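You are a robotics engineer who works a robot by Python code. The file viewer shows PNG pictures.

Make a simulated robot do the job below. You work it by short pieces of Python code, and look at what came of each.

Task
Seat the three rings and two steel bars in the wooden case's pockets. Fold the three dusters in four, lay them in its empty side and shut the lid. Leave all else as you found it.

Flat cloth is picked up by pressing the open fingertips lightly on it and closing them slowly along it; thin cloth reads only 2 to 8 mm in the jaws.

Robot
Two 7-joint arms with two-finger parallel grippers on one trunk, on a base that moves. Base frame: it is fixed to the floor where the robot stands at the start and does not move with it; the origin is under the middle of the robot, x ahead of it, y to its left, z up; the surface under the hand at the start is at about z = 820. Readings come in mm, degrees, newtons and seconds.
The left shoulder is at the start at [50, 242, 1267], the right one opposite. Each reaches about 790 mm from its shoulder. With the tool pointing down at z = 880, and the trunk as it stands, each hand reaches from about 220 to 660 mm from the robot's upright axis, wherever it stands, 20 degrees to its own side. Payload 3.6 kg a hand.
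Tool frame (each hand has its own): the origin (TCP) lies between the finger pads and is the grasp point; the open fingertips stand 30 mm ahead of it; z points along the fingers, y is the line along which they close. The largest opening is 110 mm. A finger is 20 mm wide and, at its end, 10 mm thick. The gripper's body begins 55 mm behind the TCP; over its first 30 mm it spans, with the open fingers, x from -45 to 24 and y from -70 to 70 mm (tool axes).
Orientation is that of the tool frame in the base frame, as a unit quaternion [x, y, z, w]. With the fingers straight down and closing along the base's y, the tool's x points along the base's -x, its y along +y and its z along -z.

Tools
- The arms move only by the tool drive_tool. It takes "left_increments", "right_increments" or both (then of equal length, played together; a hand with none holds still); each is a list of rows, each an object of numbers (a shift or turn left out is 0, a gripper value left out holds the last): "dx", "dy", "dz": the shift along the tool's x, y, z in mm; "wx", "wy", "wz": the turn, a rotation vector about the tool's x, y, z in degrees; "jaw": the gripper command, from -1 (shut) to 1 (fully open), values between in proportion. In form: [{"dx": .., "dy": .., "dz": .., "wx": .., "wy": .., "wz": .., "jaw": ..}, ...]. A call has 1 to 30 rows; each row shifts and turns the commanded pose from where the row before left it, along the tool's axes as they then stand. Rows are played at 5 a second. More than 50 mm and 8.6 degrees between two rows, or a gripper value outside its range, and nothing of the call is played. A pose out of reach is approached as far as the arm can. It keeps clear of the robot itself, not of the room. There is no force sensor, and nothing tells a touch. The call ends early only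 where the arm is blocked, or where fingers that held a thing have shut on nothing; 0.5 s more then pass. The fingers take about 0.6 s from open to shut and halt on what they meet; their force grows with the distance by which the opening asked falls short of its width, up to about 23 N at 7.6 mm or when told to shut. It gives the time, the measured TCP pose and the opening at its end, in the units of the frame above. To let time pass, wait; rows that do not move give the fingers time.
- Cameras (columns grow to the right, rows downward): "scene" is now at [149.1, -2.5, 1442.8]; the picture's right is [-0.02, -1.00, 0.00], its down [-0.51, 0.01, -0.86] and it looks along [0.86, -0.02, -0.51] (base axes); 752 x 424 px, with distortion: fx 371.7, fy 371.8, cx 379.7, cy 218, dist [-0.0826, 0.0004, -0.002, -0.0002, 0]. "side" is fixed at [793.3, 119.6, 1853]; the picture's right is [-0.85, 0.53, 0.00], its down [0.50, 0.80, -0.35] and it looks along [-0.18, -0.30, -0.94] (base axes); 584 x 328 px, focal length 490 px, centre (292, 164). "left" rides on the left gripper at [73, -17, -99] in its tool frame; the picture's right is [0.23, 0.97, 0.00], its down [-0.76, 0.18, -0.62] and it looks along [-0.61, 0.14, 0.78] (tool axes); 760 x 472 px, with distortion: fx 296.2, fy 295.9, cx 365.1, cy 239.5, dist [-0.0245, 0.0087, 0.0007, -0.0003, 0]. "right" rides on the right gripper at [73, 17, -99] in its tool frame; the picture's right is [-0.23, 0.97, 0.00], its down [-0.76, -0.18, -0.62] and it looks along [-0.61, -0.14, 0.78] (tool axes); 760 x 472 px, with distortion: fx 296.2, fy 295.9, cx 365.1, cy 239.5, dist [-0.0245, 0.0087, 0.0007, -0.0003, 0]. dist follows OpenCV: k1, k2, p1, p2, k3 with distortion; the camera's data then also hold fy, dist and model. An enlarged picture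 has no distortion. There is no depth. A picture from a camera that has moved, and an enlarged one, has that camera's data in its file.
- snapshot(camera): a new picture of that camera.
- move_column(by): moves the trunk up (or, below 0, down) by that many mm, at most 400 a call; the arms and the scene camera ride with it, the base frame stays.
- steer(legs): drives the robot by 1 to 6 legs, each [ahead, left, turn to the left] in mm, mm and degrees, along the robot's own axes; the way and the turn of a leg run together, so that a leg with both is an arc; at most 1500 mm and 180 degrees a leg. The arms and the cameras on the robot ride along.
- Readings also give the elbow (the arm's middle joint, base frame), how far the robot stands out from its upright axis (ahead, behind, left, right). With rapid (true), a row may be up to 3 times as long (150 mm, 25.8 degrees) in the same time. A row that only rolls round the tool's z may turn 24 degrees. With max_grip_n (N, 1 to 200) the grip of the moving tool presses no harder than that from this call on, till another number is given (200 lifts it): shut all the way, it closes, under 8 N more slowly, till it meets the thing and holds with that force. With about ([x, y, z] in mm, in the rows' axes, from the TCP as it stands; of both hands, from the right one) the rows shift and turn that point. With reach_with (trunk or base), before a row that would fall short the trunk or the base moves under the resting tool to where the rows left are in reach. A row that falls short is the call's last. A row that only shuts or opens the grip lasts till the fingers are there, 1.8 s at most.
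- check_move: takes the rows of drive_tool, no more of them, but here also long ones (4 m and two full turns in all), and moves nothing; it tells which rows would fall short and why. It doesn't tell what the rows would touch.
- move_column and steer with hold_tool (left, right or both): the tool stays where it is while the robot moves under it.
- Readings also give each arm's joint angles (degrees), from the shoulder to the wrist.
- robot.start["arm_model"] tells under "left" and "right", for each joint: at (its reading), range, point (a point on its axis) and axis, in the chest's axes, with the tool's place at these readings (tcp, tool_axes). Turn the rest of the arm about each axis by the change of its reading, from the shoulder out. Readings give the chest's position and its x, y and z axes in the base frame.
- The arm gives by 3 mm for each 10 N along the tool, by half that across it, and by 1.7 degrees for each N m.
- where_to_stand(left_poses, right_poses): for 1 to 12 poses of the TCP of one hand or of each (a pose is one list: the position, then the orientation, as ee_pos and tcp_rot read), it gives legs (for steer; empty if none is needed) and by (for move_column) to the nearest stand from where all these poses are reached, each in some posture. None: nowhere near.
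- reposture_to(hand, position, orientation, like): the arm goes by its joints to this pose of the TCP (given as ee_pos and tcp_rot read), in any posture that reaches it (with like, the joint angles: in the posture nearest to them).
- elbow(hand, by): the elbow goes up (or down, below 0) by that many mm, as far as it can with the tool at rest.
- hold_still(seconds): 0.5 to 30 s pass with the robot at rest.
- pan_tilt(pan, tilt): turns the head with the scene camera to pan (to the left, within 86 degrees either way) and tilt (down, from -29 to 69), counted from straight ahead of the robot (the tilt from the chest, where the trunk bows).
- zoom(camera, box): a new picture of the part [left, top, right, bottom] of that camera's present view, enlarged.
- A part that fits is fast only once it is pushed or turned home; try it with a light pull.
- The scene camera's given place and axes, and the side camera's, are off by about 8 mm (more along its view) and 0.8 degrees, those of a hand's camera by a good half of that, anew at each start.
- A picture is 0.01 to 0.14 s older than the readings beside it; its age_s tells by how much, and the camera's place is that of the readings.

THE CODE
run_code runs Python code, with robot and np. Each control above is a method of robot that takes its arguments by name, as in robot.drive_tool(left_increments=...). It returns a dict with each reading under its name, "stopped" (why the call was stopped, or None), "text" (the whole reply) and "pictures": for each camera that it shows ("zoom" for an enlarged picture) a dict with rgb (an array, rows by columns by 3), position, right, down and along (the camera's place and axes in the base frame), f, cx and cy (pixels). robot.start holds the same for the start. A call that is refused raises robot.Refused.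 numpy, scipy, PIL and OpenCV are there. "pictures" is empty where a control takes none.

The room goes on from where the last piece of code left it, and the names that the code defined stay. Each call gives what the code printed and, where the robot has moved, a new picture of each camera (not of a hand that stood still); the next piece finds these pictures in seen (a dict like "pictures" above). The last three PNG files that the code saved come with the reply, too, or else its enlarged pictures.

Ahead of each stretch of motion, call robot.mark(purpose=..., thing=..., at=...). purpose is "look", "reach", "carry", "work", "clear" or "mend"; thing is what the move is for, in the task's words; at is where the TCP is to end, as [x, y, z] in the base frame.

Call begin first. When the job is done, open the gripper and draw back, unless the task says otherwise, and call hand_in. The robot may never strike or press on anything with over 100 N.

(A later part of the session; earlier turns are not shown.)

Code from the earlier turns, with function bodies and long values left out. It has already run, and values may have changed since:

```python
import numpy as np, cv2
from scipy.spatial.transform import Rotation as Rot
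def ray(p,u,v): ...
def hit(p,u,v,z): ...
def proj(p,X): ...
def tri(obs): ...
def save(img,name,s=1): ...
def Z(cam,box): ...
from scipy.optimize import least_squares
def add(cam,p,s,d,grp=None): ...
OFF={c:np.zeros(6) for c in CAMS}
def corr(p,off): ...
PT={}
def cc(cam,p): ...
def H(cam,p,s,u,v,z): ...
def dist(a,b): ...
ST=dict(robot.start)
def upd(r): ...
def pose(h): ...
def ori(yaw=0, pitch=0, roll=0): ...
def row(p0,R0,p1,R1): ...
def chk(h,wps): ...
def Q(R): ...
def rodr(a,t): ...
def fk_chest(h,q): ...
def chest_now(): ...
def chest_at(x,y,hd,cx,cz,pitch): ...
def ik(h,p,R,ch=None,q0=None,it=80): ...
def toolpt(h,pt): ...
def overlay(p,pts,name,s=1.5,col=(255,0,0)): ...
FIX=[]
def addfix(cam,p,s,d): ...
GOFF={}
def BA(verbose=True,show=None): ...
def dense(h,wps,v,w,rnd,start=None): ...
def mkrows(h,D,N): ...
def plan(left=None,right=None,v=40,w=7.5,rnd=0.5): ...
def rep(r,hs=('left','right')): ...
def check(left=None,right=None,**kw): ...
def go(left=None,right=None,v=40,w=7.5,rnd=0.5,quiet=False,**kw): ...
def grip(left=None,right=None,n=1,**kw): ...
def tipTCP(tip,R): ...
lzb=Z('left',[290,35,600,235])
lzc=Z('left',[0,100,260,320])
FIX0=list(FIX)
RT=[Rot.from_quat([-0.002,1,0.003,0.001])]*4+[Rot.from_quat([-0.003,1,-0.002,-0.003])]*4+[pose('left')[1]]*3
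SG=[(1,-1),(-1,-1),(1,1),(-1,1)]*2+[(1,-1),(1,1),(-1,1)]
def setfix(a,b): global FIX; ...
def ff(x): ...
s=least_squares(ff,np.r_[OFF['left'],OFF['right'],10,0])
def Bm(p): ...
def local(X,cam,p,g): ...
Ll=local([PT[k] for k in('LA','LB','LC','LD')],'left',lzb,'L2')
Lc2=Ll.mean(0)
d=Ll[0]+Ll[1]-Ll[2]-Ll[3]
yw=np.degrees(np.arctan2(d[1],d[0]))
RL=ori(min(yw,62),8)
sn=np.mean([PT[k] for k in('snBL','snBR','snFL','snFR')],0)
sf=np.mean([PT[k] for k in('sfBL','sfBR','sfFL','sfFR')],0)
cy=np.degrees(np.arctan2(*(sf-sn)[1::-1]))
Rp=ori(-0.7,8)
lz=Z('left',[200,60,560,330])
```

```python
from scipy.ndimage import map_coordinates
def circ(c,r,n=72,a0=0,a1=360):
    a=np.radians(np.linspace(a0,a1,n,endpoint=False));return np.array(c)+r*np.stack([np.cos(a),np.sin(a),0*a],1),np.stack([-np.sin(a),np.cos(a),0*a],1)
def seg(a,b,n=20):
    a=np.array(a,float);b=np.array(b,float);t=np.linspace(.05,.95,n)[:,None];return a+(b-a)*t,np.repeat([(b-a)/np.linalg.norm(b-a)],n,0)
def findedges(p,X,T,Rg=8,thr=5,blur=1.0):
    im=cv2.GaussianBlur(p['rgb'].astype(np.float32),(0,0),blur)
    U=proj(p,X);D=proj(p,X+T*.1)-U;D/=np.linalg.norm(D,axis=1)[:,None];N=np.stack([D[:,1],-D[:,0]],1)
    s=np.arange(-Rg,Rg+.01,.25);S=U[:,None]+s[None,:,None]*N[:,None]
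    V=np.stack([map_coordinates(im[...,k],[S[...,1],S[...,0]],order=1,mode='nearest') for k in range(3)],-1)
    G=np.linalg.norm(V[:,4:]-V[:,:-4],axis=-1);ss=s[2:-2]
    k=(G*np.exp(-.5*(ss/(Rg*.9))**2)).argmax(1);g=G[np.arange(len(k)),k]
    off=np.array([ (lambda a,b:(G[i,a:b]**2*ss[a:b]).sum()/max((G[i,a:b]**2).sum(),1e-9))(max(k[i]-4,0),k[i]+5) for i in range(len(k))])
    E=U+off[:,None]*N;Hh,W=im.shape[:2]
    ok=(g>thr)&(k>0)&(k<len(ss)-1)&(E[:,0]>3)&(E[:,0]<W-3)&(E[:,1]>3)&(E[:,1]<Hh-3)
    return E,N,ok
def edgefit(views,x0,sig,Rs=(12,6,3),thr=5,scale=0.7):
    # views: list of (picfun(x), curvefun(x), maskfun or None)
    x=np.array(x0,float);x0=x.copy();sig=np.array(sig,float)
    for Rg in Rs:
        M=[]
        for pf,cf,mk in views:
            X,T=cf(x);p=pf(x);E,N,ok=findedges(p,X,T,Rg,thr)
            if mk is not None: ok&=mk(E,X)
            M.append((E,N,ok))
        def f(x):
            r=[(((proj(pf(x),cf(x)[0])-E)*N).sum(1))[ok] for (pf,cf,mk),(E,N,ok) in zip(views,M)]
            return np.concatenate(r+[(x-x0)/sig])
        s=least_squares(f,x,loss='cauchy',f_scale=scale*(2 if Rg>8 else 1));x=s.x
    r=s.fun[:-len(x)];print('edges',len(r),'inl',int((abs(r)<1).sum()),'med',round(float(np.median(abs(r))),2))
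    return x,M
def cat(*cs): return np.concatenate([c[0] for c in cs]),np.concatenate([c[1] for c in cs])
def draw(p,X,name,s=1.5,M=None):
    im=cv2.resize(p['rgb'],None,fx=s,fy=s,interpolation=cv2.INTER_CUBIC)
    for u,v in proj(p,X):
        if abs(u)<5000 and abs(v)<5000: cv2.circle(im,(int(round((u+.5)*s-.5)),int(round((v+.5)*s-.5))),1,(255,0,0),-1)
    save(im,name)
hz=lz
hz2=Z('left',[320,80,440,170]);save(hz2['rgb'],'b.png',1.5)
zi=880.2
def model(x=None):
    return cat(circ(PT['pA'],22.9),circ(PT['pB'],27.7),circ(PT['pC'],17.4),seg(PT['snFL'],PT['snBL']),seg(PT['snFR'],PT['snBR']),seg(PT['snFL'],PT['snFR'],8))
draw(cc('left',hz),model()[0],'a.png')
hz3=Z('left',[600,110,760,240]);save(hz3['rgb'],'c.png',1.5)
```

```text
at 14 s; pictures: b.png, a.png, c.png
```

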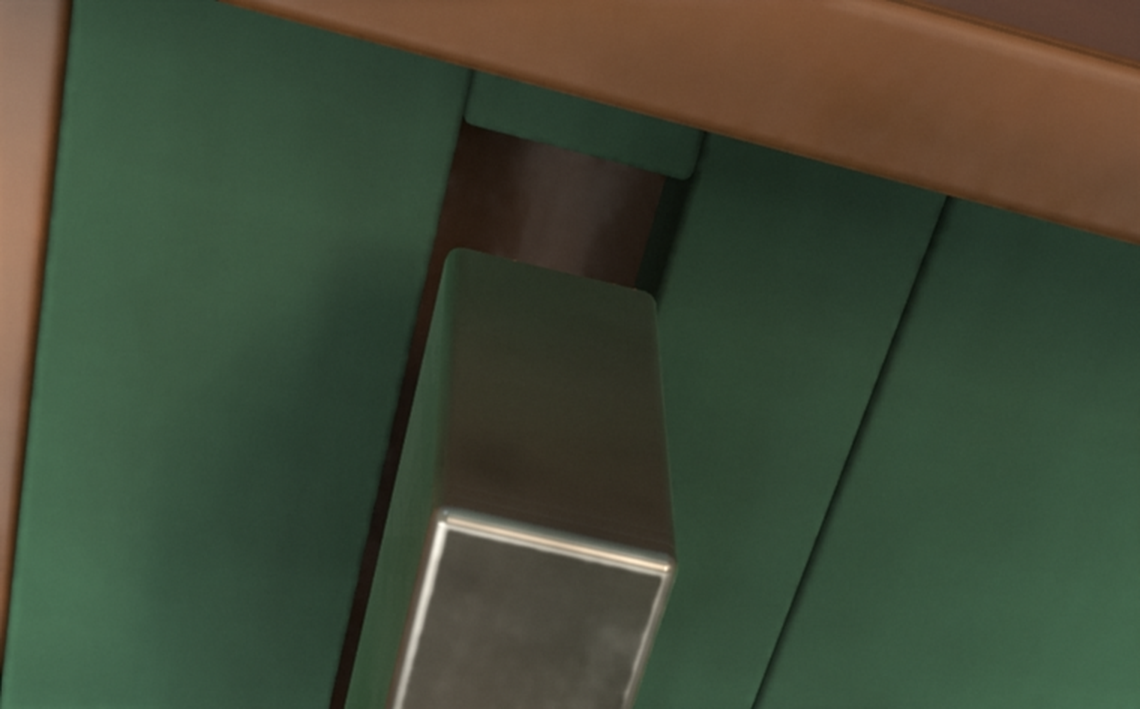

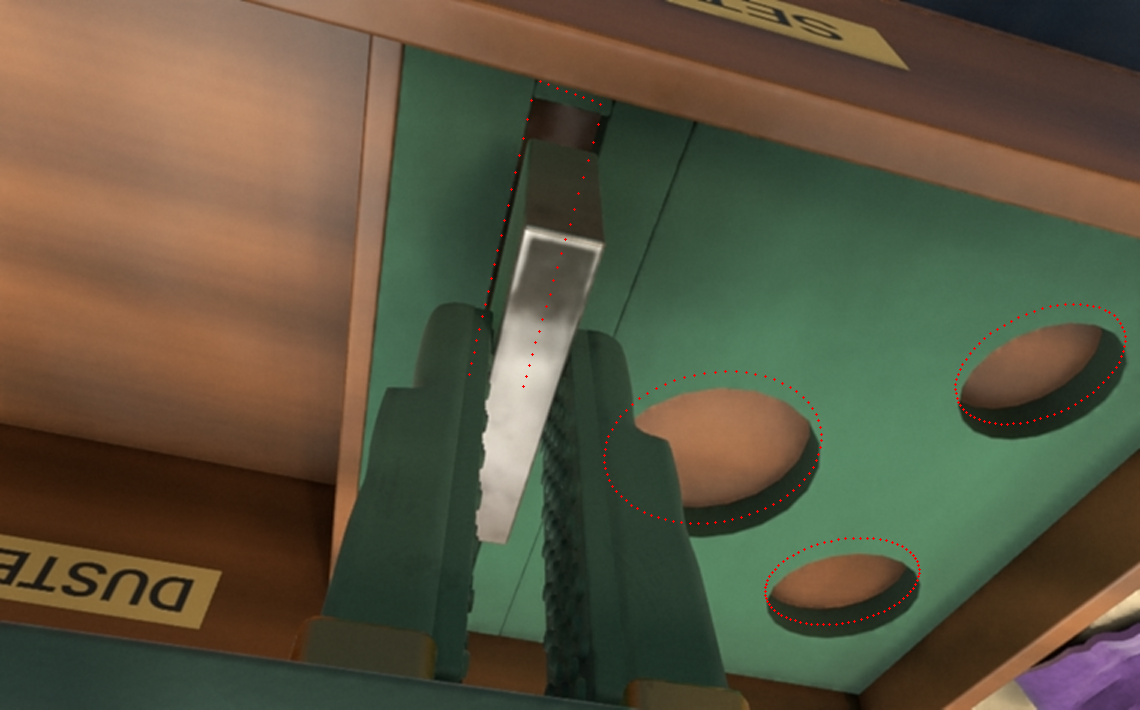

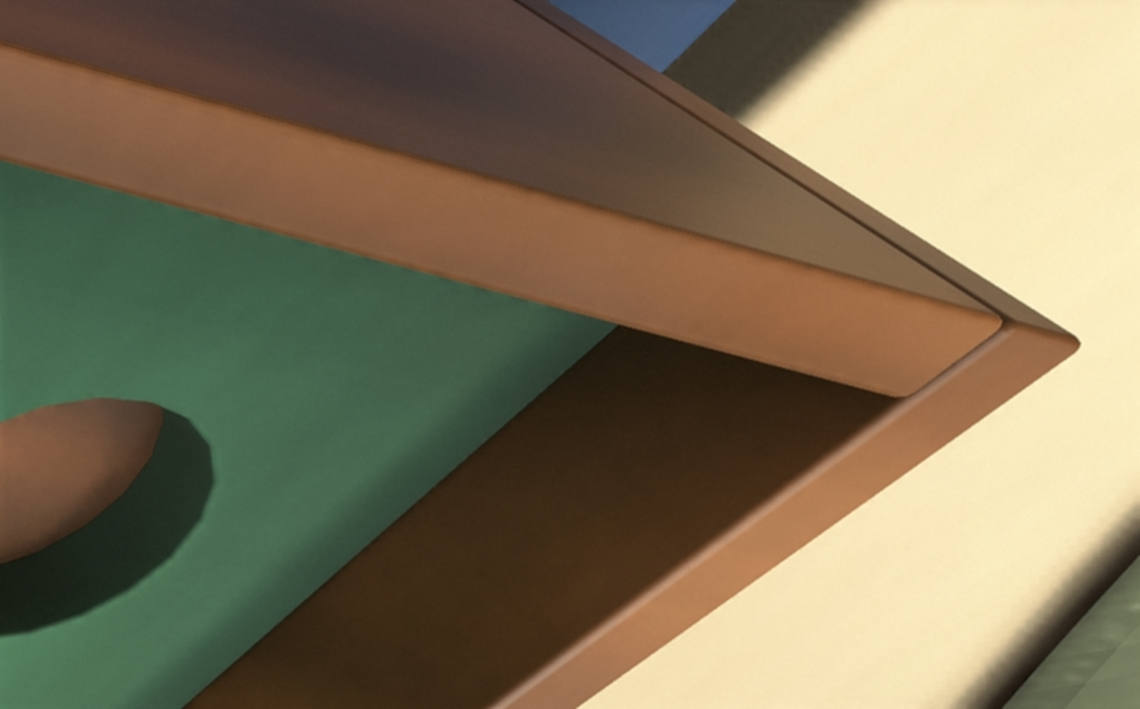

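```python
def fitcirc(p,c,r,mask=None,sig=(5,5,.01,1),Rs=(14,6,3)):
    x,M=edgefit([(lambda x:p,lambda x:circ(x[:3],x[3]),mask)],np.r_[c,r],sig,Rs);return x
p=cc('left',hz)
xs={}
for k,r in(('pA',22.9),('pB',27.7),('pC',17.4)):
    xs[k]=fitcirc(p,PT[k]+[4.5,0,0],r,mask=lambda E,X:E[:,0]>462,Rs=(6,4,3));print(k,np.round(xs[k],2).tolist(),PT[k])
draw(p,cat(*[circ(x[:3],x[3]) for x in xs.values()])[0],'a.png')
add('left',hz,1,{k:tuple(proj(p,x[:3])[0]) for k,x in xs.items()},'L3')
add('left',hz2,1.5,dict(snFR=(464,123),snFL=(692,181)),'L3')
add('left',hz3,1.5,dict(rFL=(1086,341)),'L3')
BA(show=['pA','pB','pC','snFL','snFR','snBL','snBR','rFL','bFL','LA','LB','LC','LD'])
```

```text
edges 72 inl 72 med 0.18
pA [792.42, 130.52, 880.23, 23.14] [785.5 126.3 880.2]
edges 39 inl 39 med 0.21
pB [747.88, 67.63, 880.23, 28.34] [742.3  65.9 880.2]
edges 72 inl 72 med 0.19
pC [701.63, 131.34, 880.24, 17.5] [697.4 127.5 880.2]
rms 0.4894386297189543 fix [ 1.2 -1.3  0.9  0.6  1.8 -0.5  0.7 -1.2 -1.1  1.7  0.3 -0.5  0.  -1.8
 -0.  -0.2 -6.3  3.2 -4.3  3.3 -3.2  0.9]
   left LDb L2 [0.4 4.4]
scene [1.89, -1.9, -4.13, 0.75, -0.05, -0.48]
side [0.05, -0.7, -14.54, 0.47, -0.21, -0.01]
left [3.43, -1.88, 9.9, 0.13, -0.13, 0.12]
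right [-3.32, -0.19, -10.22, -0.13, -0.22, 0.78]
C2 [-0.22, 0.44, 0.01, 0.0, -0.0, -0.0]
L0 [-1.12, -0.34, -2.91, 0.01, -0.06, -0.03]
L1 [0.03, -1.42, -1.6, 0.04, -0.03, -0.02]
L2 [2.09, -0.51, 1.34, -0.02, -0.01, 0.15]
L3 [0.36, -2.52, 1.42, 0.1, 0.0, -0.01]
R0 [0.77, 4.94, 0.78, -0.07, -0.05, 0.13]
R1 [1.17, 4.29, 1.0, -0.08, 0.05, 0.14]
pA [785.6 126.1 881.6]
pB [742.7  65.5 881.5]
pC [697.8 127.2 881.5]
snFL [663.2  14.9 881.5]
snFR [663.1   1.2 881.5]
snBL [735.4  13.3 881.5]
snBR [734.9  -0.2 881.5]
rFL [646.7 171.5 905.3]
bFL [648.4 173.  820.3]
LA [516.4 144.5 849.5]
LB [526.5 139.2 849.5]
LC [493.9  78.  849.5]
LD [483.8  83.4 849.5]
at 14 s; pictures: a.png
```

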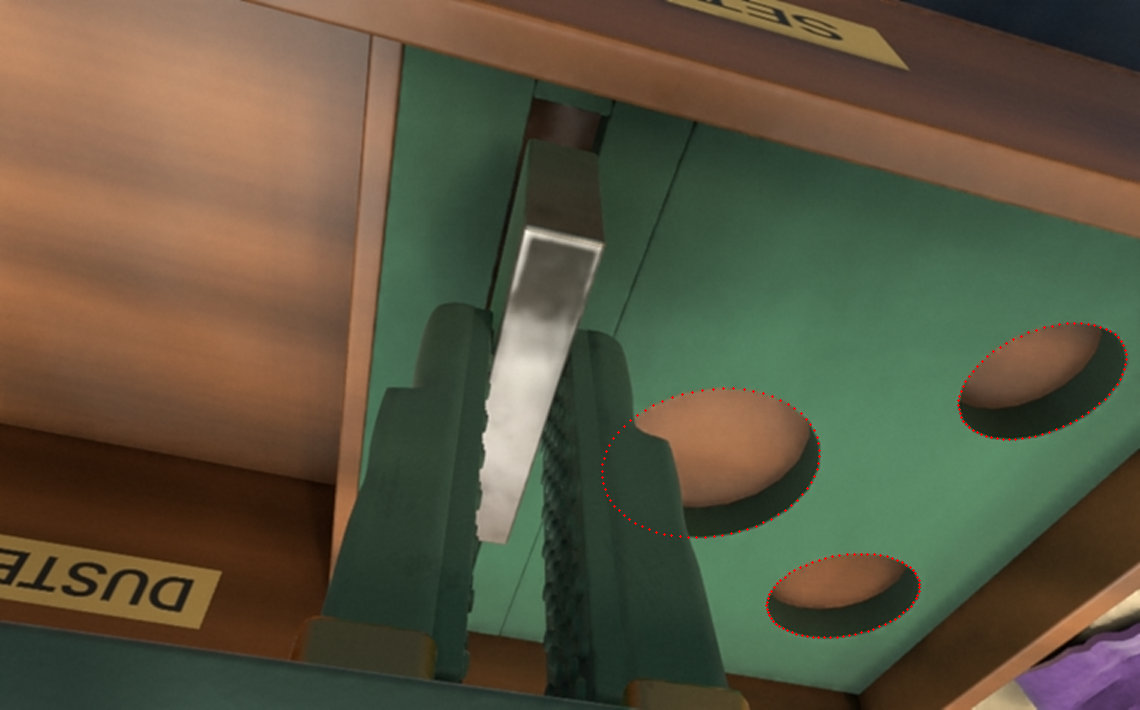

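```python
def barpts(x,dims,sg):
    R=Rot.from_euler('zyx',x[3:6],degrees=True)
    return x[:3]+R.apply(np.array(sg)*np.array(dims)*[.5,.5,1])
def fitbar(obs,x0,dims=(69.3,11.4,29.5),sigH=1):
    def f(x):
        r=[]
        for p,s,sg,(u,v) in obs: r+=list(proj(p,barpts(x,(dims[0],dims[1],x[6]),[sg]))[0]-[(u+.5)/s-.5,(v+.5)/s-.5])
        return np.r_[np.array(r)/1.5,(x-np.r_[x0,dims[2]])/[3,3,3,1,1,.5,sigH]]
    s=least_squares(f,np.r_[x0,dims[2]]);print('res',s.fun*1.5);return s.x
p=cc('left',hz);p2=cc('left',hz2)
tip=toolpt('left',[0,0,30]);print('tip',tip)
xb=fitbar([(p2,1.5,(-1,-1,0),(437,506)),(p2,1.5,(-1,1,0),(679,558)),(p2,1.5,(-1,-1,-1),(447,244)),(p2,1.5,(-1,1,-1),(657,293)),(p,1.5,(1,1,0),(506,544))],np.r_[tip+[0,0,12],-0.2,0,0])
print(np.round(xb,2).tolist())
S4=local([PT[k] for k in('snFL','snFR','snBL','snBR','sfBL','sfBR')],'left',hz,'L3');print(S4)
print('bar bottom',barpts(xb,(69.3,11.4,xb[6]),[(-1,1,-1),(-1,-1,-1),(1,1,-1),(1,-1,-1)]))
zl=S4[0,2]
for u,v in[(695,122),(616,335),(500,634),(403,46),(358,490),(487,305),(535,82)]: print(H('left',hz,1.5,u,v,zl))
```

```text
tip [699.4   7.6 913.5]
res [-0.5 -0.3 -0.4  0.4  2.3  0.1 -1.4 -0.5  0.2  0.8  0.1 -0.3  0.9  0.1
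 -0.1 -2.  -2.1]
[699.59, 6.95, 927.34, -0.16, -0.04, -0.66, 28.1]
[[664.2  14.9 884.4]
 [664.1   1.1 884.4]
 [736.4  13.2 884.6]
 [735.9  -0.2 884.6]
 [826.4  12.2 884.7]
 [826.   -1.4 884.7]]
bar bottom [[665.   12.4 899.2]
 [664.9   1.  899.3]
 [734.3  12.2 899.2]
 [734.2   0.8 899.3]]
[661.7  29.7 884.4]
[708.9  29.7 884.4]
[835.9  28.1 884.4]
[661.2 -22.  884.4]
[774.8 -23.  884.4]
[708.    0.7 884.4]
[661.7   0.8 884.4]
at 14 s; pictures: none, as the robot has not moved
```

```python
p0,R0=pose('left');R1=Rot.from_euler('z',-0.3,degrees=True)*R0
t1=p0+[0.5,1.0,0]
go(left=[(t1+[0,0,-8],R1,None,8),(t1+[0,0,-25],R1,None,5)],rnd=0.3)
print('target',t1+[0,0,-25])
lz=Z('left',[250,80,520,300]);save(lz['rgb'],'a.png',1.5)
```

```text
t=15.1 stopped=None
 left [695.1   8.5 918.5] zaxis [0.138, -0.003, -0.99] yaxis [0.014, 1.0, -0.001] w=11.5 q=[117, 4, -100, 63, 128, -99, 87] el=[488, 236, 1116]
target [695.7   8.7 918.2]
at 15 s; pictures: scene, left, side, a.png
```

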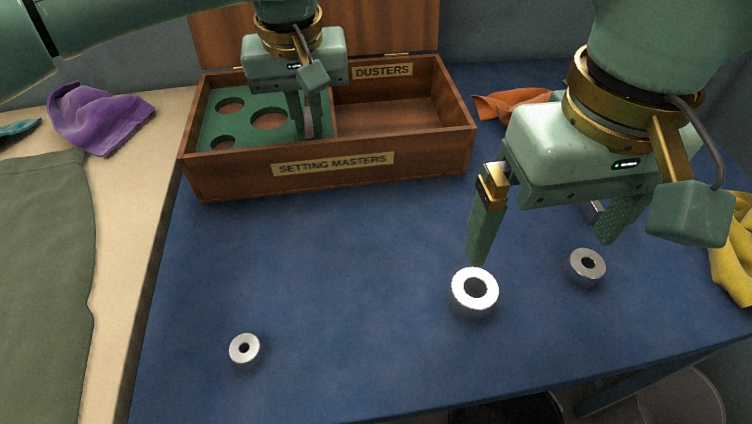

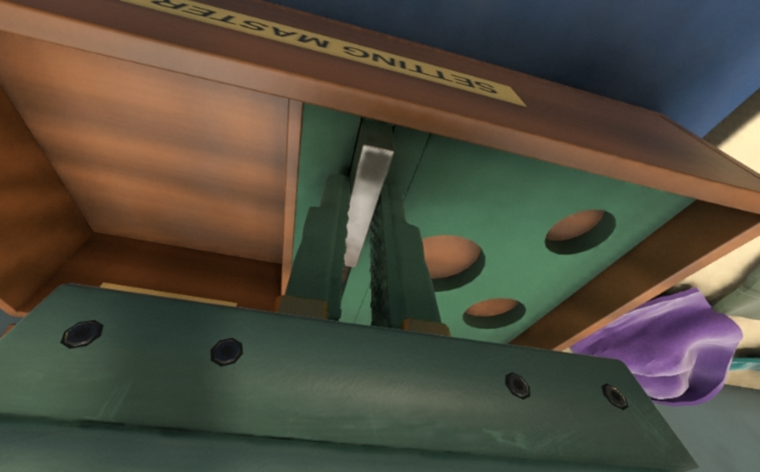

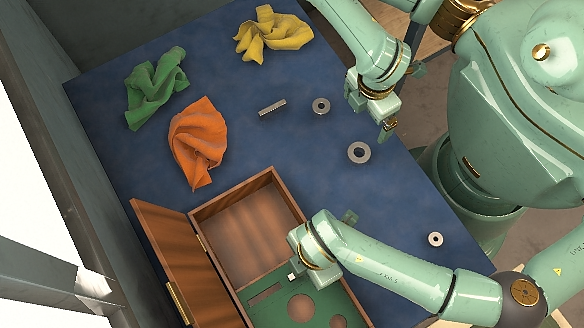

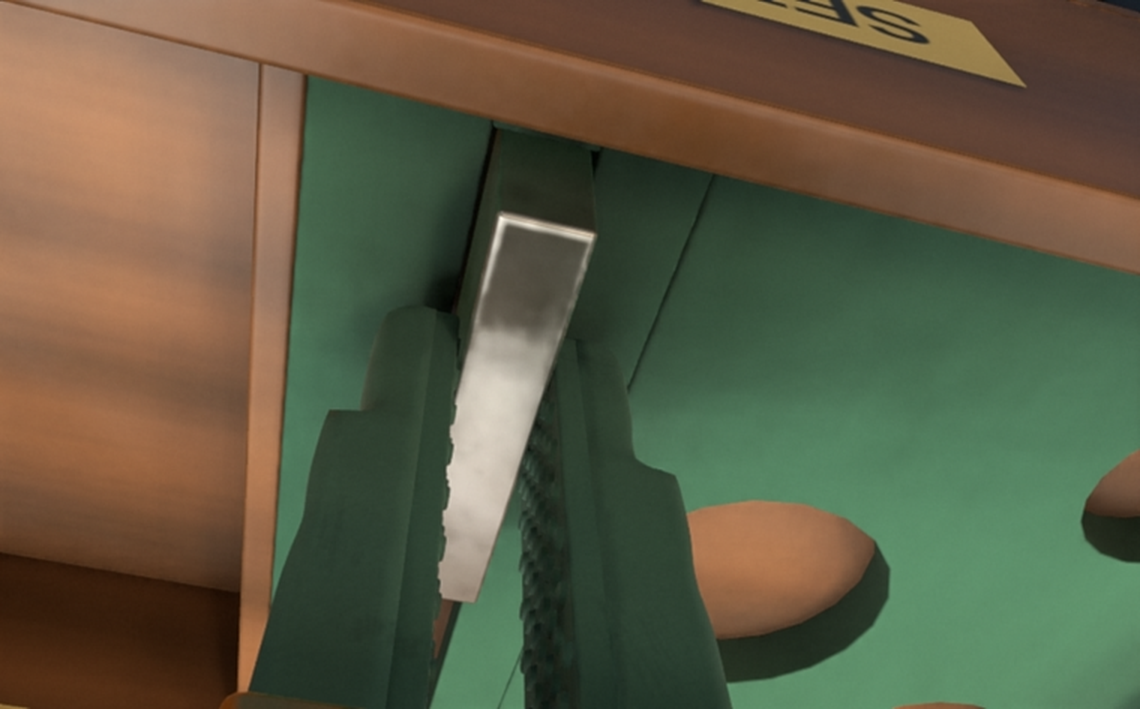

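```python
p0,R0=pose('left')
RC=ori(-25,0);gC=np.array([426.0,94.5,842.5])
wps=[(p0+[0,0,45],R0,34),(tipTCP([610,50,945],RC),ori(-10,4),50),(tipTCP(gC+[25,-5,70],RC),RC,56),(tipTCP(gC+[0,0,20],RC),RC,56)]
check(left=wps+[(tipTCP(gC+[0,0,-9],RC),),(tipTCP(gC+[0,0,40],RC),),(tipTCP([600,120,945],RC),ori(-40,0)),(tipTCP([699,127,945],RC),ori(-45,0)),(tipTCP([699,127,885],RC),)])
robot.mark(purpose='clear',thing='left steel bar',at=(p0+[0,0,45]).tolist())
grip(left=24)
robot.mark(purpose='reach',thing='small ring',at=tipTCP(gC+[0,0,-9],RC).tolist())
go(left=wps)
lz=Z('left',[250,80,520,300]);save(lz['rgb'],'a.png',1.5)
z=Z('scene',[190,55,400,175]);save(z['rgb'],'b.png',1.3)
```

```text
22 rows: every row is in reach
grip None 23.7 109.9
t=18.4 stopped=None
 left [425.5  94.4 891.4] zaxis [0.006, -0.001, -1.0] yaxis [0.422, 0.907, 0.001] w=55.5 q=[121, 31, -100, 135, 126, -95, 105] el=[453, 378, 1132]
at 18 s; pictures: scene, left, side, a.png, b.png
```

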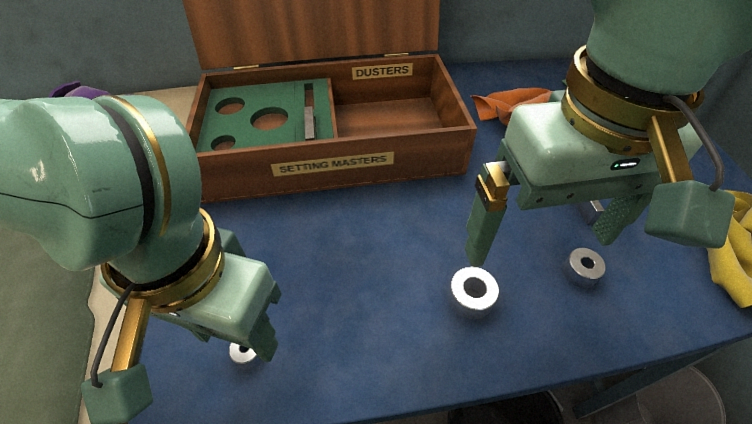

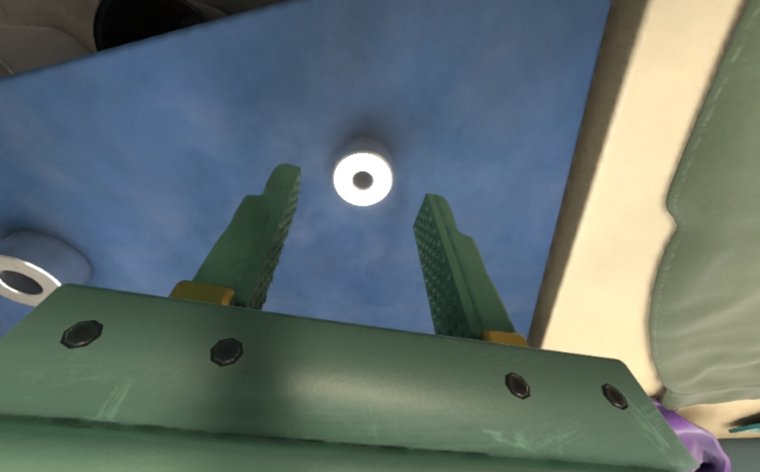

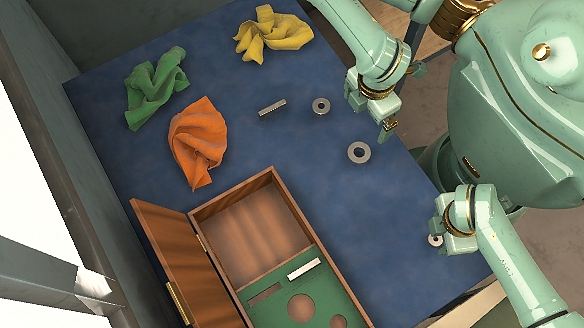

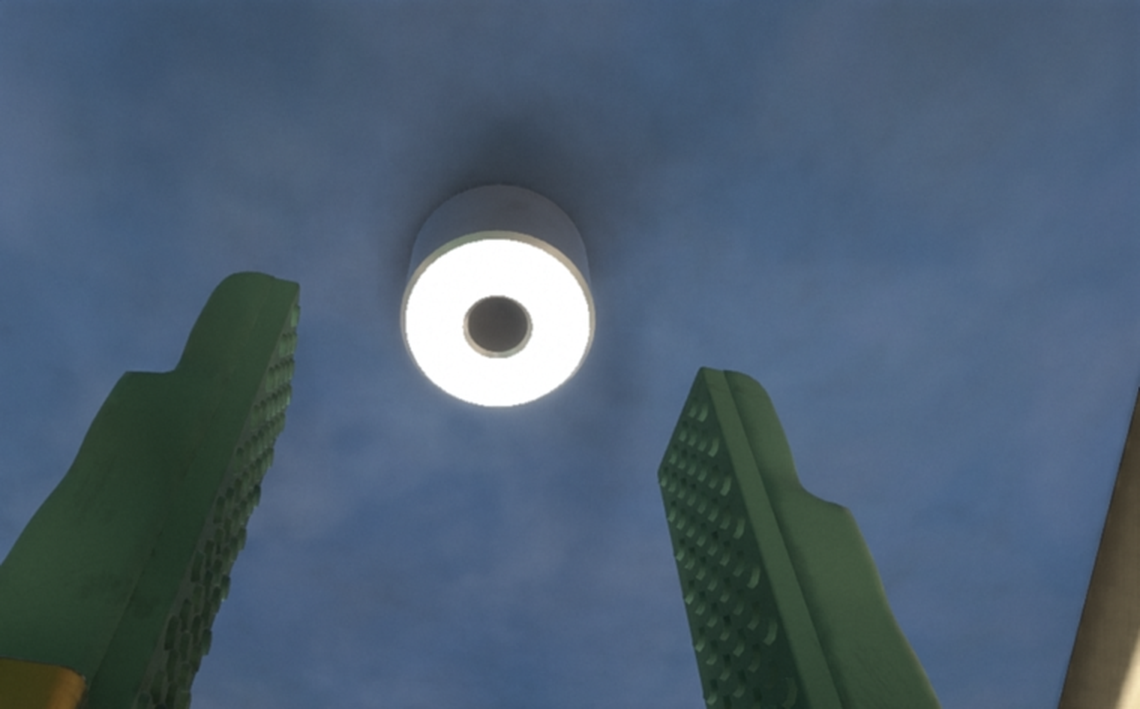

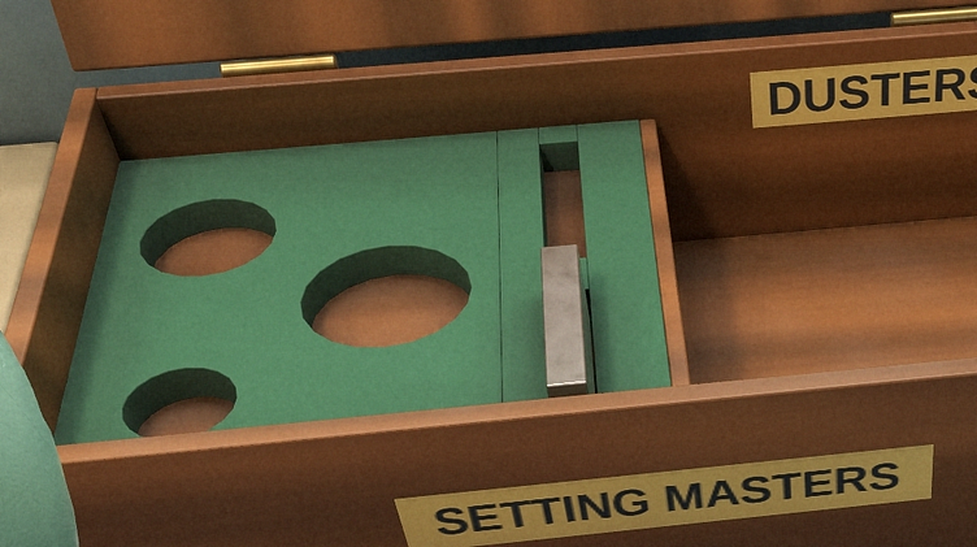

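```python
def ringobs(p,c,r,zs=.01,Rs=(10,5,3)):
    return fitcirc(p,c,r,sig=(5,5,zs,2),Rs=Rs)
pp=corr(lzb,OFF['left']+GOFF['L2'])
c=H('left',lz,1.5,498,326,842.5);print(c)
xa=ringobs(pp,PT['gC'],15.2,Rs=(4,3));print('prev',np.round(xa,2).tolist())
xr=ringobs(cc('left',lz),c,15.2,Rs=(4,3));print(np.round(xr,2).tolist())
cam=cc('left',lz)['position'];gCl=cam+(xr[:3]-cam)*xa[3]/xr[3];print(gCl)
```

```text
[426.5  94.3 842.5]
edges 72 inl 72 med 0.13
prev [424.56, 95.27, 841.14, 15.09]
edges 72 inl 72 med 0.14
[426.78, 94.14, 842.5, 15.05]
[427.   94.1 842.1]
at 18 s; pictures: none, as the robot has not moved
```

```python
go(left=[(tipTCP(gCl+[0,0,5],RC),RC,48),(tipTCP(gCl+[0,0,-8.5],RC),RC,46)],v=18)
grip(left=0)
zpick=Z('left',[280,120,450,270]);ppick=pose('left')
xr=ringobs(cc('left',zpick),gCl,15.1,Rs=(8,4,3));print(np.round(xr,2).tolist(),toolpt('left',[0,0,30]))
save(zpick['rgb'],'b.png',1.2)
```

```text
t=19.5 stopped=None
 left [427.   94.3 863.5] zaxis [-0.008, 0.002, -1.0] yaxis [0.425, 0.905, -0.002] w=46.2 q=[117, 31, -103, 134, 120, -94, 105] el=[458, 377, 1111]
grip None 31.4 109.9
edges 72 inl 72 med 0.16
[426.49, 94.0, 842.11, 15.05] [426.8  94.3 833.8]
at 21 s; pictures: scene, left, side, b.png
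```

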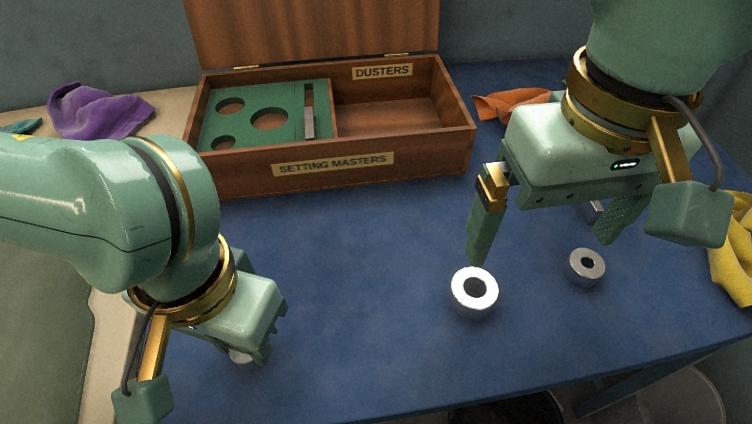

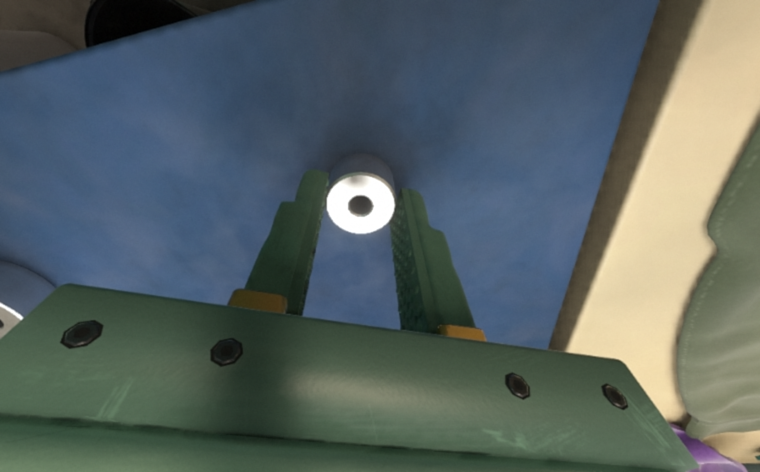

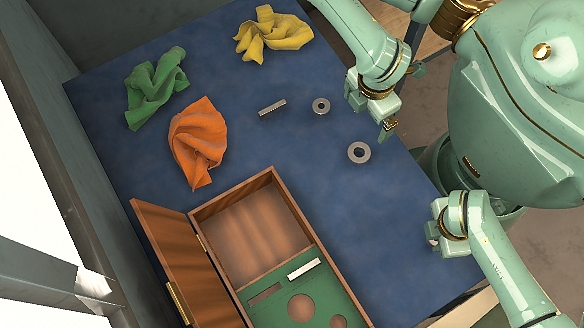

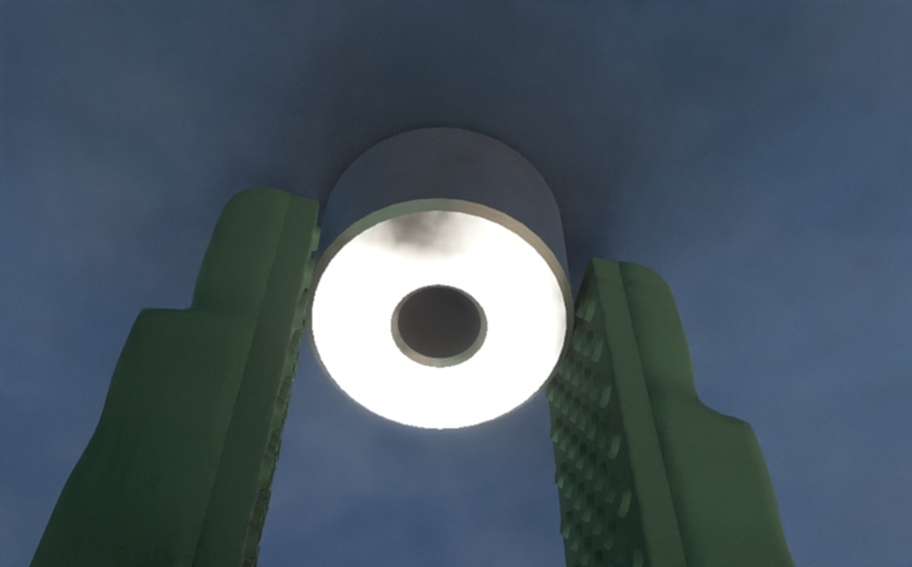

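```python
Rp=ori(-45,0);pc=PT['pC']+[1,0,3]
robot.mark(purpose='carry',thing='small ring',at=tipTCP(pc+[0,0,2],Rp).tolist())
go(left=[(tipTCP(gCl+[4,0,25],RC),RC),(tipTCP([590,116,945],RC),ori(-38,0)),(tipTCP(pc+[-8,0,58],Rp),Rp),(tipTCP(pc+[0,0,25],Rp),Rp,None,20)])
hz=Z('left',[150,60,510,330]);save(hz['rgb'],'a.png',1.5)
```

```text
t=23.2 stopped=None
 left [699.  126.9 939.3] zaxis [-0.002, 0.001, -1.0] yaxis [0.706, 0.708, -0.001] w=31.4 q=[113, 19, -90, 66, 134, -117, 41] el=[481, 316, 1101]
at 23 s; pictures: scene, left, side, a.png
```

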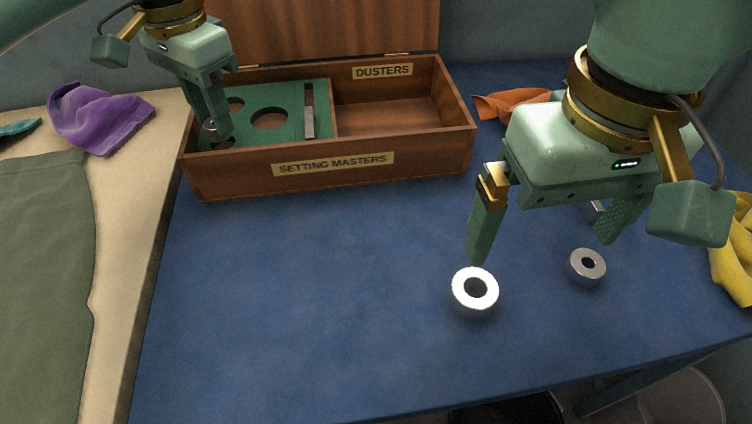

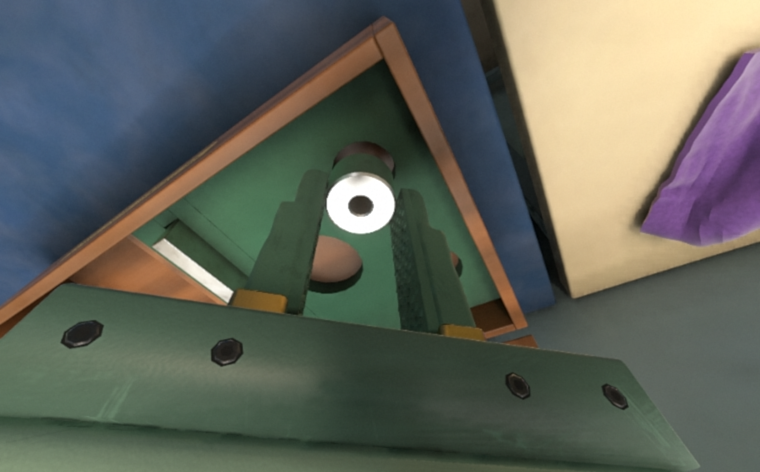

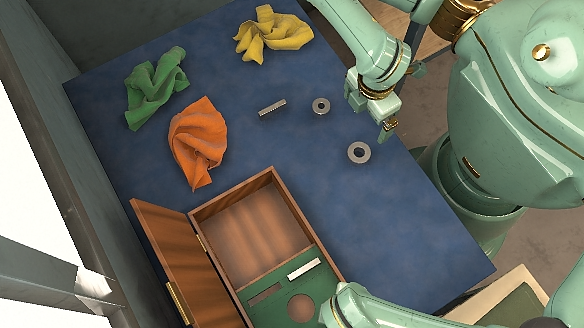

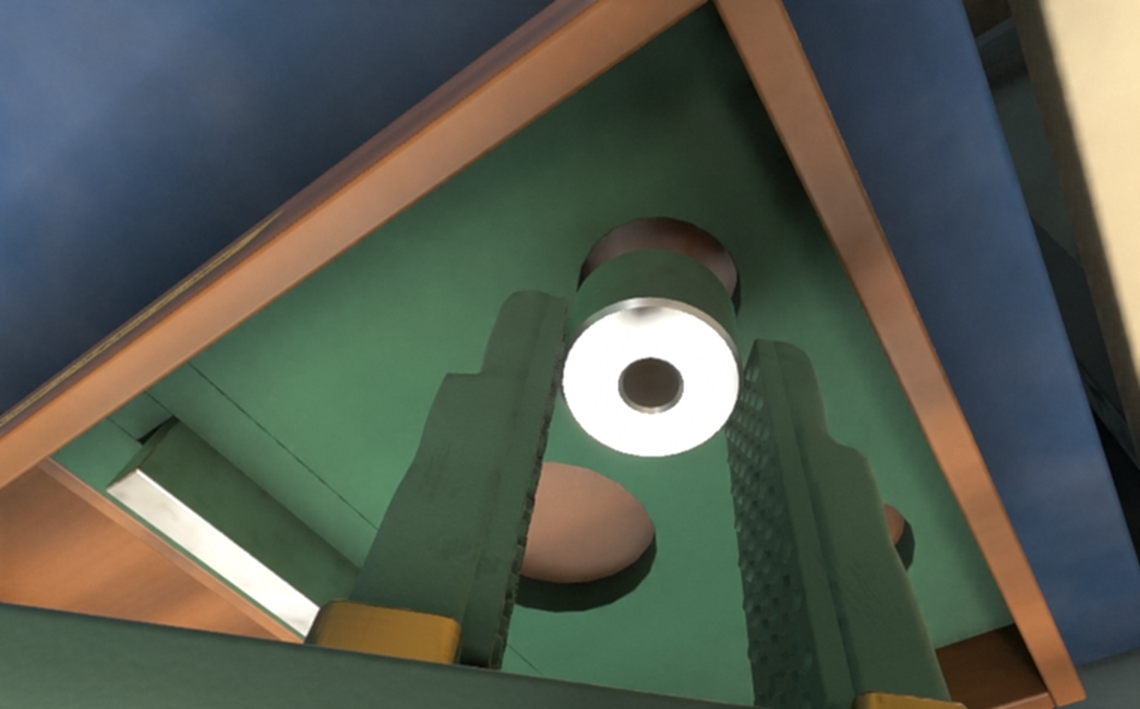

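```python
PR={'pA':22.47,'pB':27.5,'pC':17.0}
L3map=lambda X: np.array(X)-np.array([1.0,0,2.9])
def occl(p,h,extra=()):
    w=ST[h+'_gripper_width']/2;m=np.zeros(p['rgb'].shape[:2],np.uint8);hulls=[]
    for s in(-1,1):
        hulls.append([toolpt(h,[x,s*y,z]) for x in(-10.5,10.5) for y in(w-.5,w+11.5) for z in(30.5,5)])
        hulls.append([toolpt(h,[x,s*y,z]) for x in(-12,12) for y in(w-.5,w+18) for z in(9,-58)])
    hulls.append([toolpt(h,[x,y,z]) for x in(-26,26) for y in(-54,54) for z in(-53,-75)])
    for X in hulls+list(extra):
        U=proj(p,X);cv2.fillConvexPoly(m,cv2.convexHull(np.clip(U,-3000,3000).astype(np.int32)),1)
    m=cv2.dilate(m,np.ones((7,7),np.uint8))
    def mk(E,X):
        i=np.clip(E.round().astype(int),0,[m.shape[1]-1,m.shape[0]-1]);return m[i[:,1],i[:,0]]==0
    return mk
def casecurves(x,keys,lines=True):
    cs=[circ(PT[k],PR[k]) for k in keys]
    if lines: cs.append(seg(L3map([675,29.65,884.4]),L3map([830,28.2,884.4]),40))
    X,T=cat(*cs);c=np.array([740,66,881.5]);R=Rot.from_euler('z',x[3],degrees=True)
    return R.apply(X-c)+c+x[:3],R.apply(T)
def casept(x,P):
    c=np.array([740,66,881.5]);return Rot.from_euler('z',x[3],degrees=True).apply(np.array(P)-c)+c+x[:3]
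def ringhover(pic,key,keys,rtop,Hr,ov,x0=(1,0,3,0)):
    p=cc('left',pic);tip=toolpt('left',[0,0,30])
    xr=fitcirc(p,tip+[0,0,ov],rtop,sig=(5,5,3,.01),Rs=(6,4,3))
    cyl=np.r_[circ(xr[:3],rtop+1.2)[0],circ(xr[:3]-[0,0,Hr],rtop+1.2)[0]]
    mk=occl(p,'left',[cyl])
    x,M=edgefit([(lambda x:p,lambda x:casecurves(x,keys,False),mk)],x0,(4,4,3,.3),Rs=(12,6,3))
    pk=casept(x,PT[key]);print('ring top',np.round(xr,2).tolist(),'tip',tip,'case',np.round(x,2).tolist(),'pocket',np.round(pk,2).tolist(),'shift',np.round(pk-xr[:3],2).tolist())
    X=casecurves(x,keys)[0];X=X[mk(proj(p,X),X)]
    draw(p,np.r_[X,circ(xr[:3],rtop)[0],circ(xr[:3]-[0,0,Hr],rtop)[0]],'a.png')
    return xr,pk,x
xr,pk,xc=ringhover(hz,'pC',['pA','pB','pC'],15.05,21,8.3)
```

```text
edges 71 inl 71 med 0.13
edges 61 inl 57 med 0.24
ring top [698.8, 126.48, 917.78, 15.05] tip [698.9 126.9 909.3] case [1.98, 0.16, 0.83, 0.14] pocket [699.67, 127.22, 882.33] shift [0.87, 0.75, -35.45]
at 23 s; pictures: a.png
```

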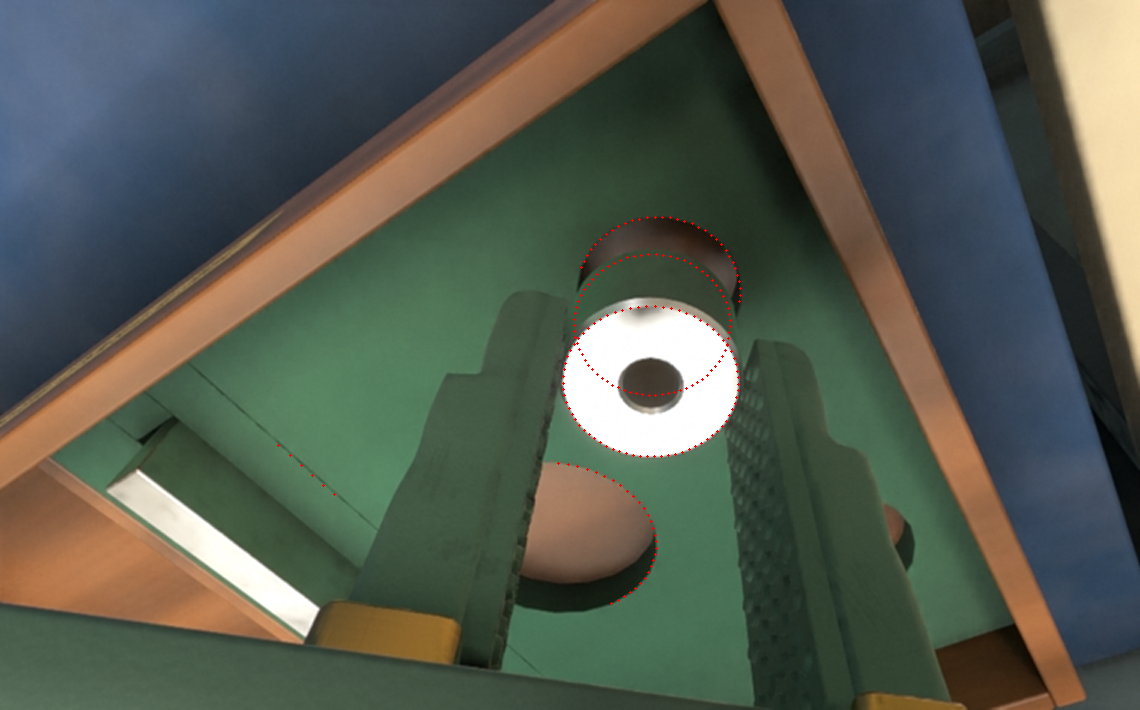

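```python
p0,R0=pose('left');t1=p0+[0.9,0.75,0]
go(left=[(t1+[0,0,-8],R0,None,8),(t1+[0,0,-25],R0,None,5)],rnd=0.3);print('target',t1+[0,0,-25])
hz=Z('left',[200,80,510,300])
xr,pk,xc=ringhover(hz,'pC',['pA','pB'],15.05,21,8.3,xc)
```

```text
t=24.7 stopped=None
 left [700.2 127.6 914.6] zaxis [-0.002, 0.001, -1.0] yaxis [0.704, 0.71, -0.001] w=31.4 q=[110, 20, -90, 66, 131, -114, 40] el=[482, 318, 1087]
target [699.9 127.7 914.3]
edges 71 inl 71 med 0.13
edges 16 inl 16 med 0.21
ring top [699.83, 127.06, 893.15, 15.05] tip [700.1 127.6 884.6] case [2.06, -0.15, 0.59, 0.14] pocket [699.75, 126.91, 882.1] shift [-0.08, -0.15, -11.06]
at 25 s; pictures: scene, left, side, a.png
```

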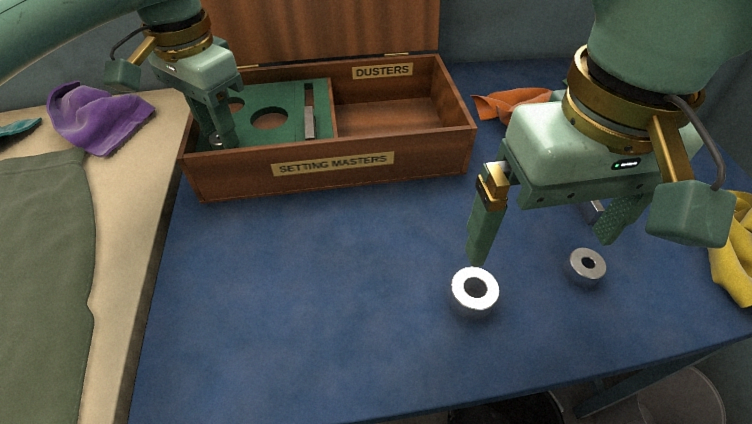

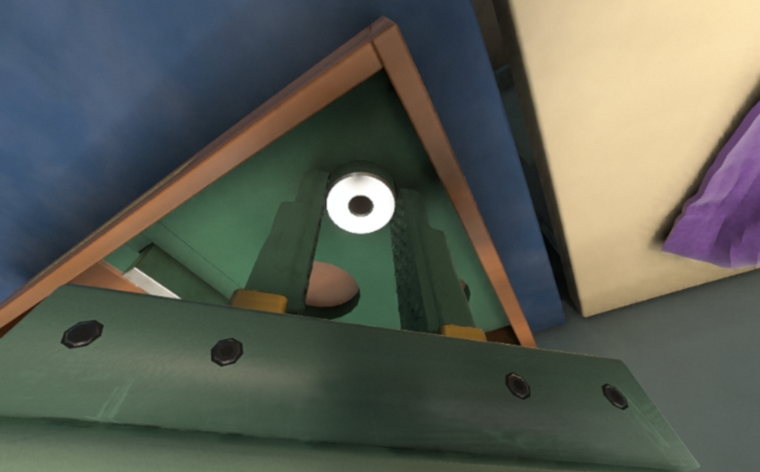

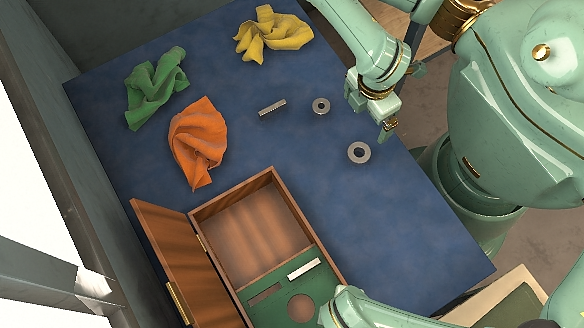

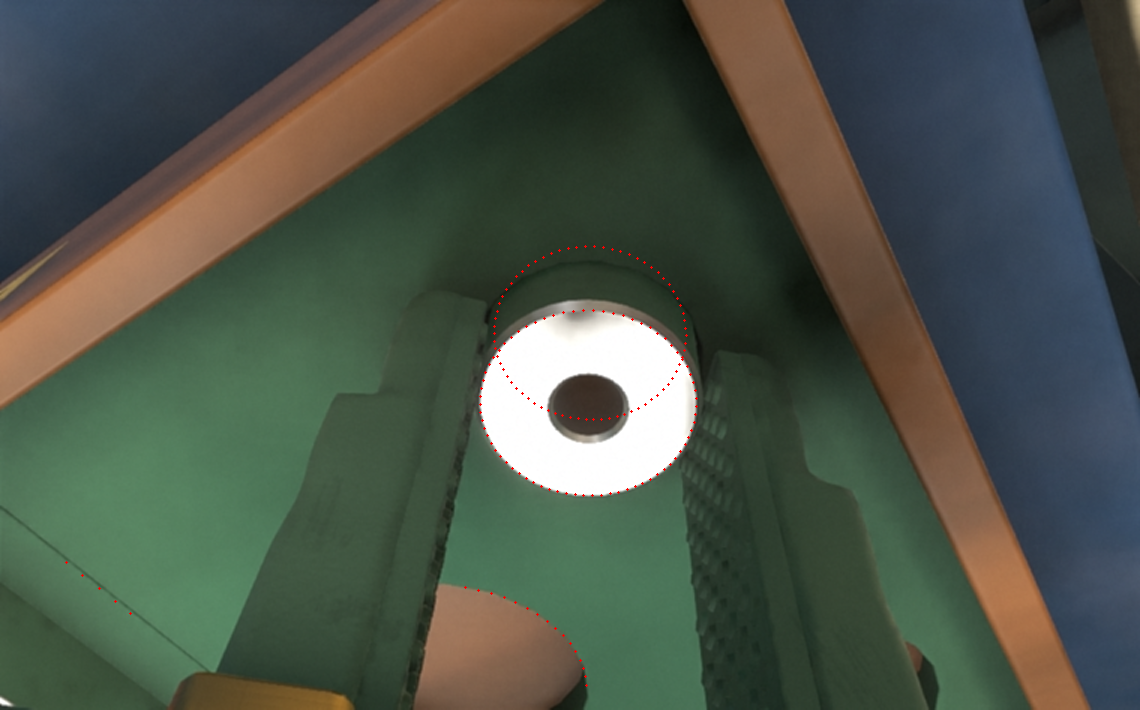

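```python
seq=[('B pick',PT['gB']+[0,0,21],ori(-30,0)),('B put',[743,66,915],ori(-20,0)),('A pick',PT['gA']+[0,0,21],ori(-40,8)),('A put',[783,126,915],ori(50,8)),('A put-',[783,130,915],ori(-55,8)),('R pick',[552,-351,866],ori(-2,12)),('far',[783,6,918],ori(0,12))]
for hd in(-24,-28,-32):
    ch=chest_at(63,2,hd,99,1068,15.9);q=None;print(hd)
    for n,p,R in seq:
        q,e,er,el=ik('left',p,R,ch,q);print('  ',n,q,round(e,1),round(er,1),el)
p0,R0=pose('left')
robot.mark(purpose='clear',thing='small ring',at=[560,80,985])
grip(left=40)
go(left=[(p0+[0,0,50],R0,42),([560,80,985],ori(-5,0),76)],right=[([455,-335,1010],ori(-10,0))])
```

```text
-24
   B pick [ 118.    15.6 -103.2  114.5  123.8  -91.   117.7] 0.0 0.0 [ 568.3  103.7 1121.2]
   B put [ 118.4   50.2 -101.5   83.   132.8 -108.3   70.6] 0.0 0.0 [ 557.8  288.5 1105.2]
   A pick [ 113.7   -6.4 -100.4   84.1  118.8  -92.5  102.1] 0.0 0.0 [ 521.5   -6.6 1099.7]
   A put [ 128.3   50.4 -118.9   77.9  129.2 -100.4  128.8] 0.0 0.0 [ 549.4  295.4 1133.4]
   A put- [ 116.4   58.6  -98.6   78.7  128.  -100.8   19.8] 0.0 0.0 [ 539.7  329.6 1092.8]
   R pick [ 111.6  -20.9 -105.2   43.8  123.8  -97.5  116.4] 0.0 0.0 [ 469.2  -65.1 1083.3]
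   far [ 118.7   40.6 -103.6   77.2  119.8  -97.3   89.9] 0.0 0.0 [ 571.5  238.7 1112.9]
-28
   B pick [ 118.6   21.  -104.1  118.9  122.9  -90.8  120.6] 0.0 0.0 [ 581.4   96.9 1122.4]
   B put [ 120.2   57.6 -103.    87.5  132.5 -108.8   71.9] 0.0 0.0 [ 561.8  291.8 1103.7]
   A pick [ 114.5   -0.6 -101.3   89.6  118.3  -91.9  105.6] 0.0 0.0 [ 538.1  -13.1 1104.3]
   A put [ 131.    58.1 -120.2   82.3  127.9 -102.1  130.6] 0.0 0.0 [ 552.9  300.1 1128.7]
   A put- [ 119.8   66.  -102.2   82.7  128.  -100.5   20.1] 0.0 0.0 [ 541.   331.3 1093.7]
   R pick [ 116.4  -13.6 -111.8   54.5  128.   -92.   119.6] 0.0 0.0 [ 492.9  -65.9 1106.2]
   far [ 125.8   46.8 -113.8   82.5  121.5  -92.2   89.3] 0.0 0.0 [ 575.5  240.2 1131.2]
-32
   B pick [ 119.2   26.5 -105.   123.3  122.2  -90.8  123.5] 0.0 0.0 [ 593.5   90.  1122.8]
   B put [ 122.3   65.1 -104.5   91.5  132.3 -109.9   73. ] 0.0 0.0 [ 564.   293.5 1100.3]
   A pick [ 115.4    5.1 -102.3   95.   117.7  -91.4  108.9] 0.0 0.0 [ 553.3  -20.3 1108.6]
   A put [ 133.9   65.8 -121.3   86.1  126.6 -104.9  132.4] 0.0 0.0 [ 555.   303.2 1120.3]
   A put- [ 124.4   73.2 -106.4   86.   127.9 -101.    20.3] 0.0 0.0 [ 541.   331.2 1092.1]
   R pick [ 118.6   -6.6 -113.7   63.2  127.5  -89.8  123.5] 0.0 0.0 [ 514.  -68. 1119.]
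   far [ 129.3   53.9 -117.2   87.2  120.8  -92.4   90.5] 0.0 0.0 [ 580.1  243.4 1132. ]
grip None 40.3 109.9
t=27.8 stopped=None
 left [559.4  79.6 984.8] zaxis [0.006, 0.006, -1.0] yaxis [0.09, 0.996, 0.006] w=75.5 q=[132, 25, -101, 101, 145, -104, 100] el=[448, 346, 1186]
 right [ 454.6 -335.4 1010.5] zaxis [0.004, 0.002, -1.0] yaxis [0.175, 0.985, 0.002] w=109.9 q=[132, 77, -90, 127, -120, 136, -167] el=[269, -539, 1107]
at 28 s; pictures: scene, right, left, side
```

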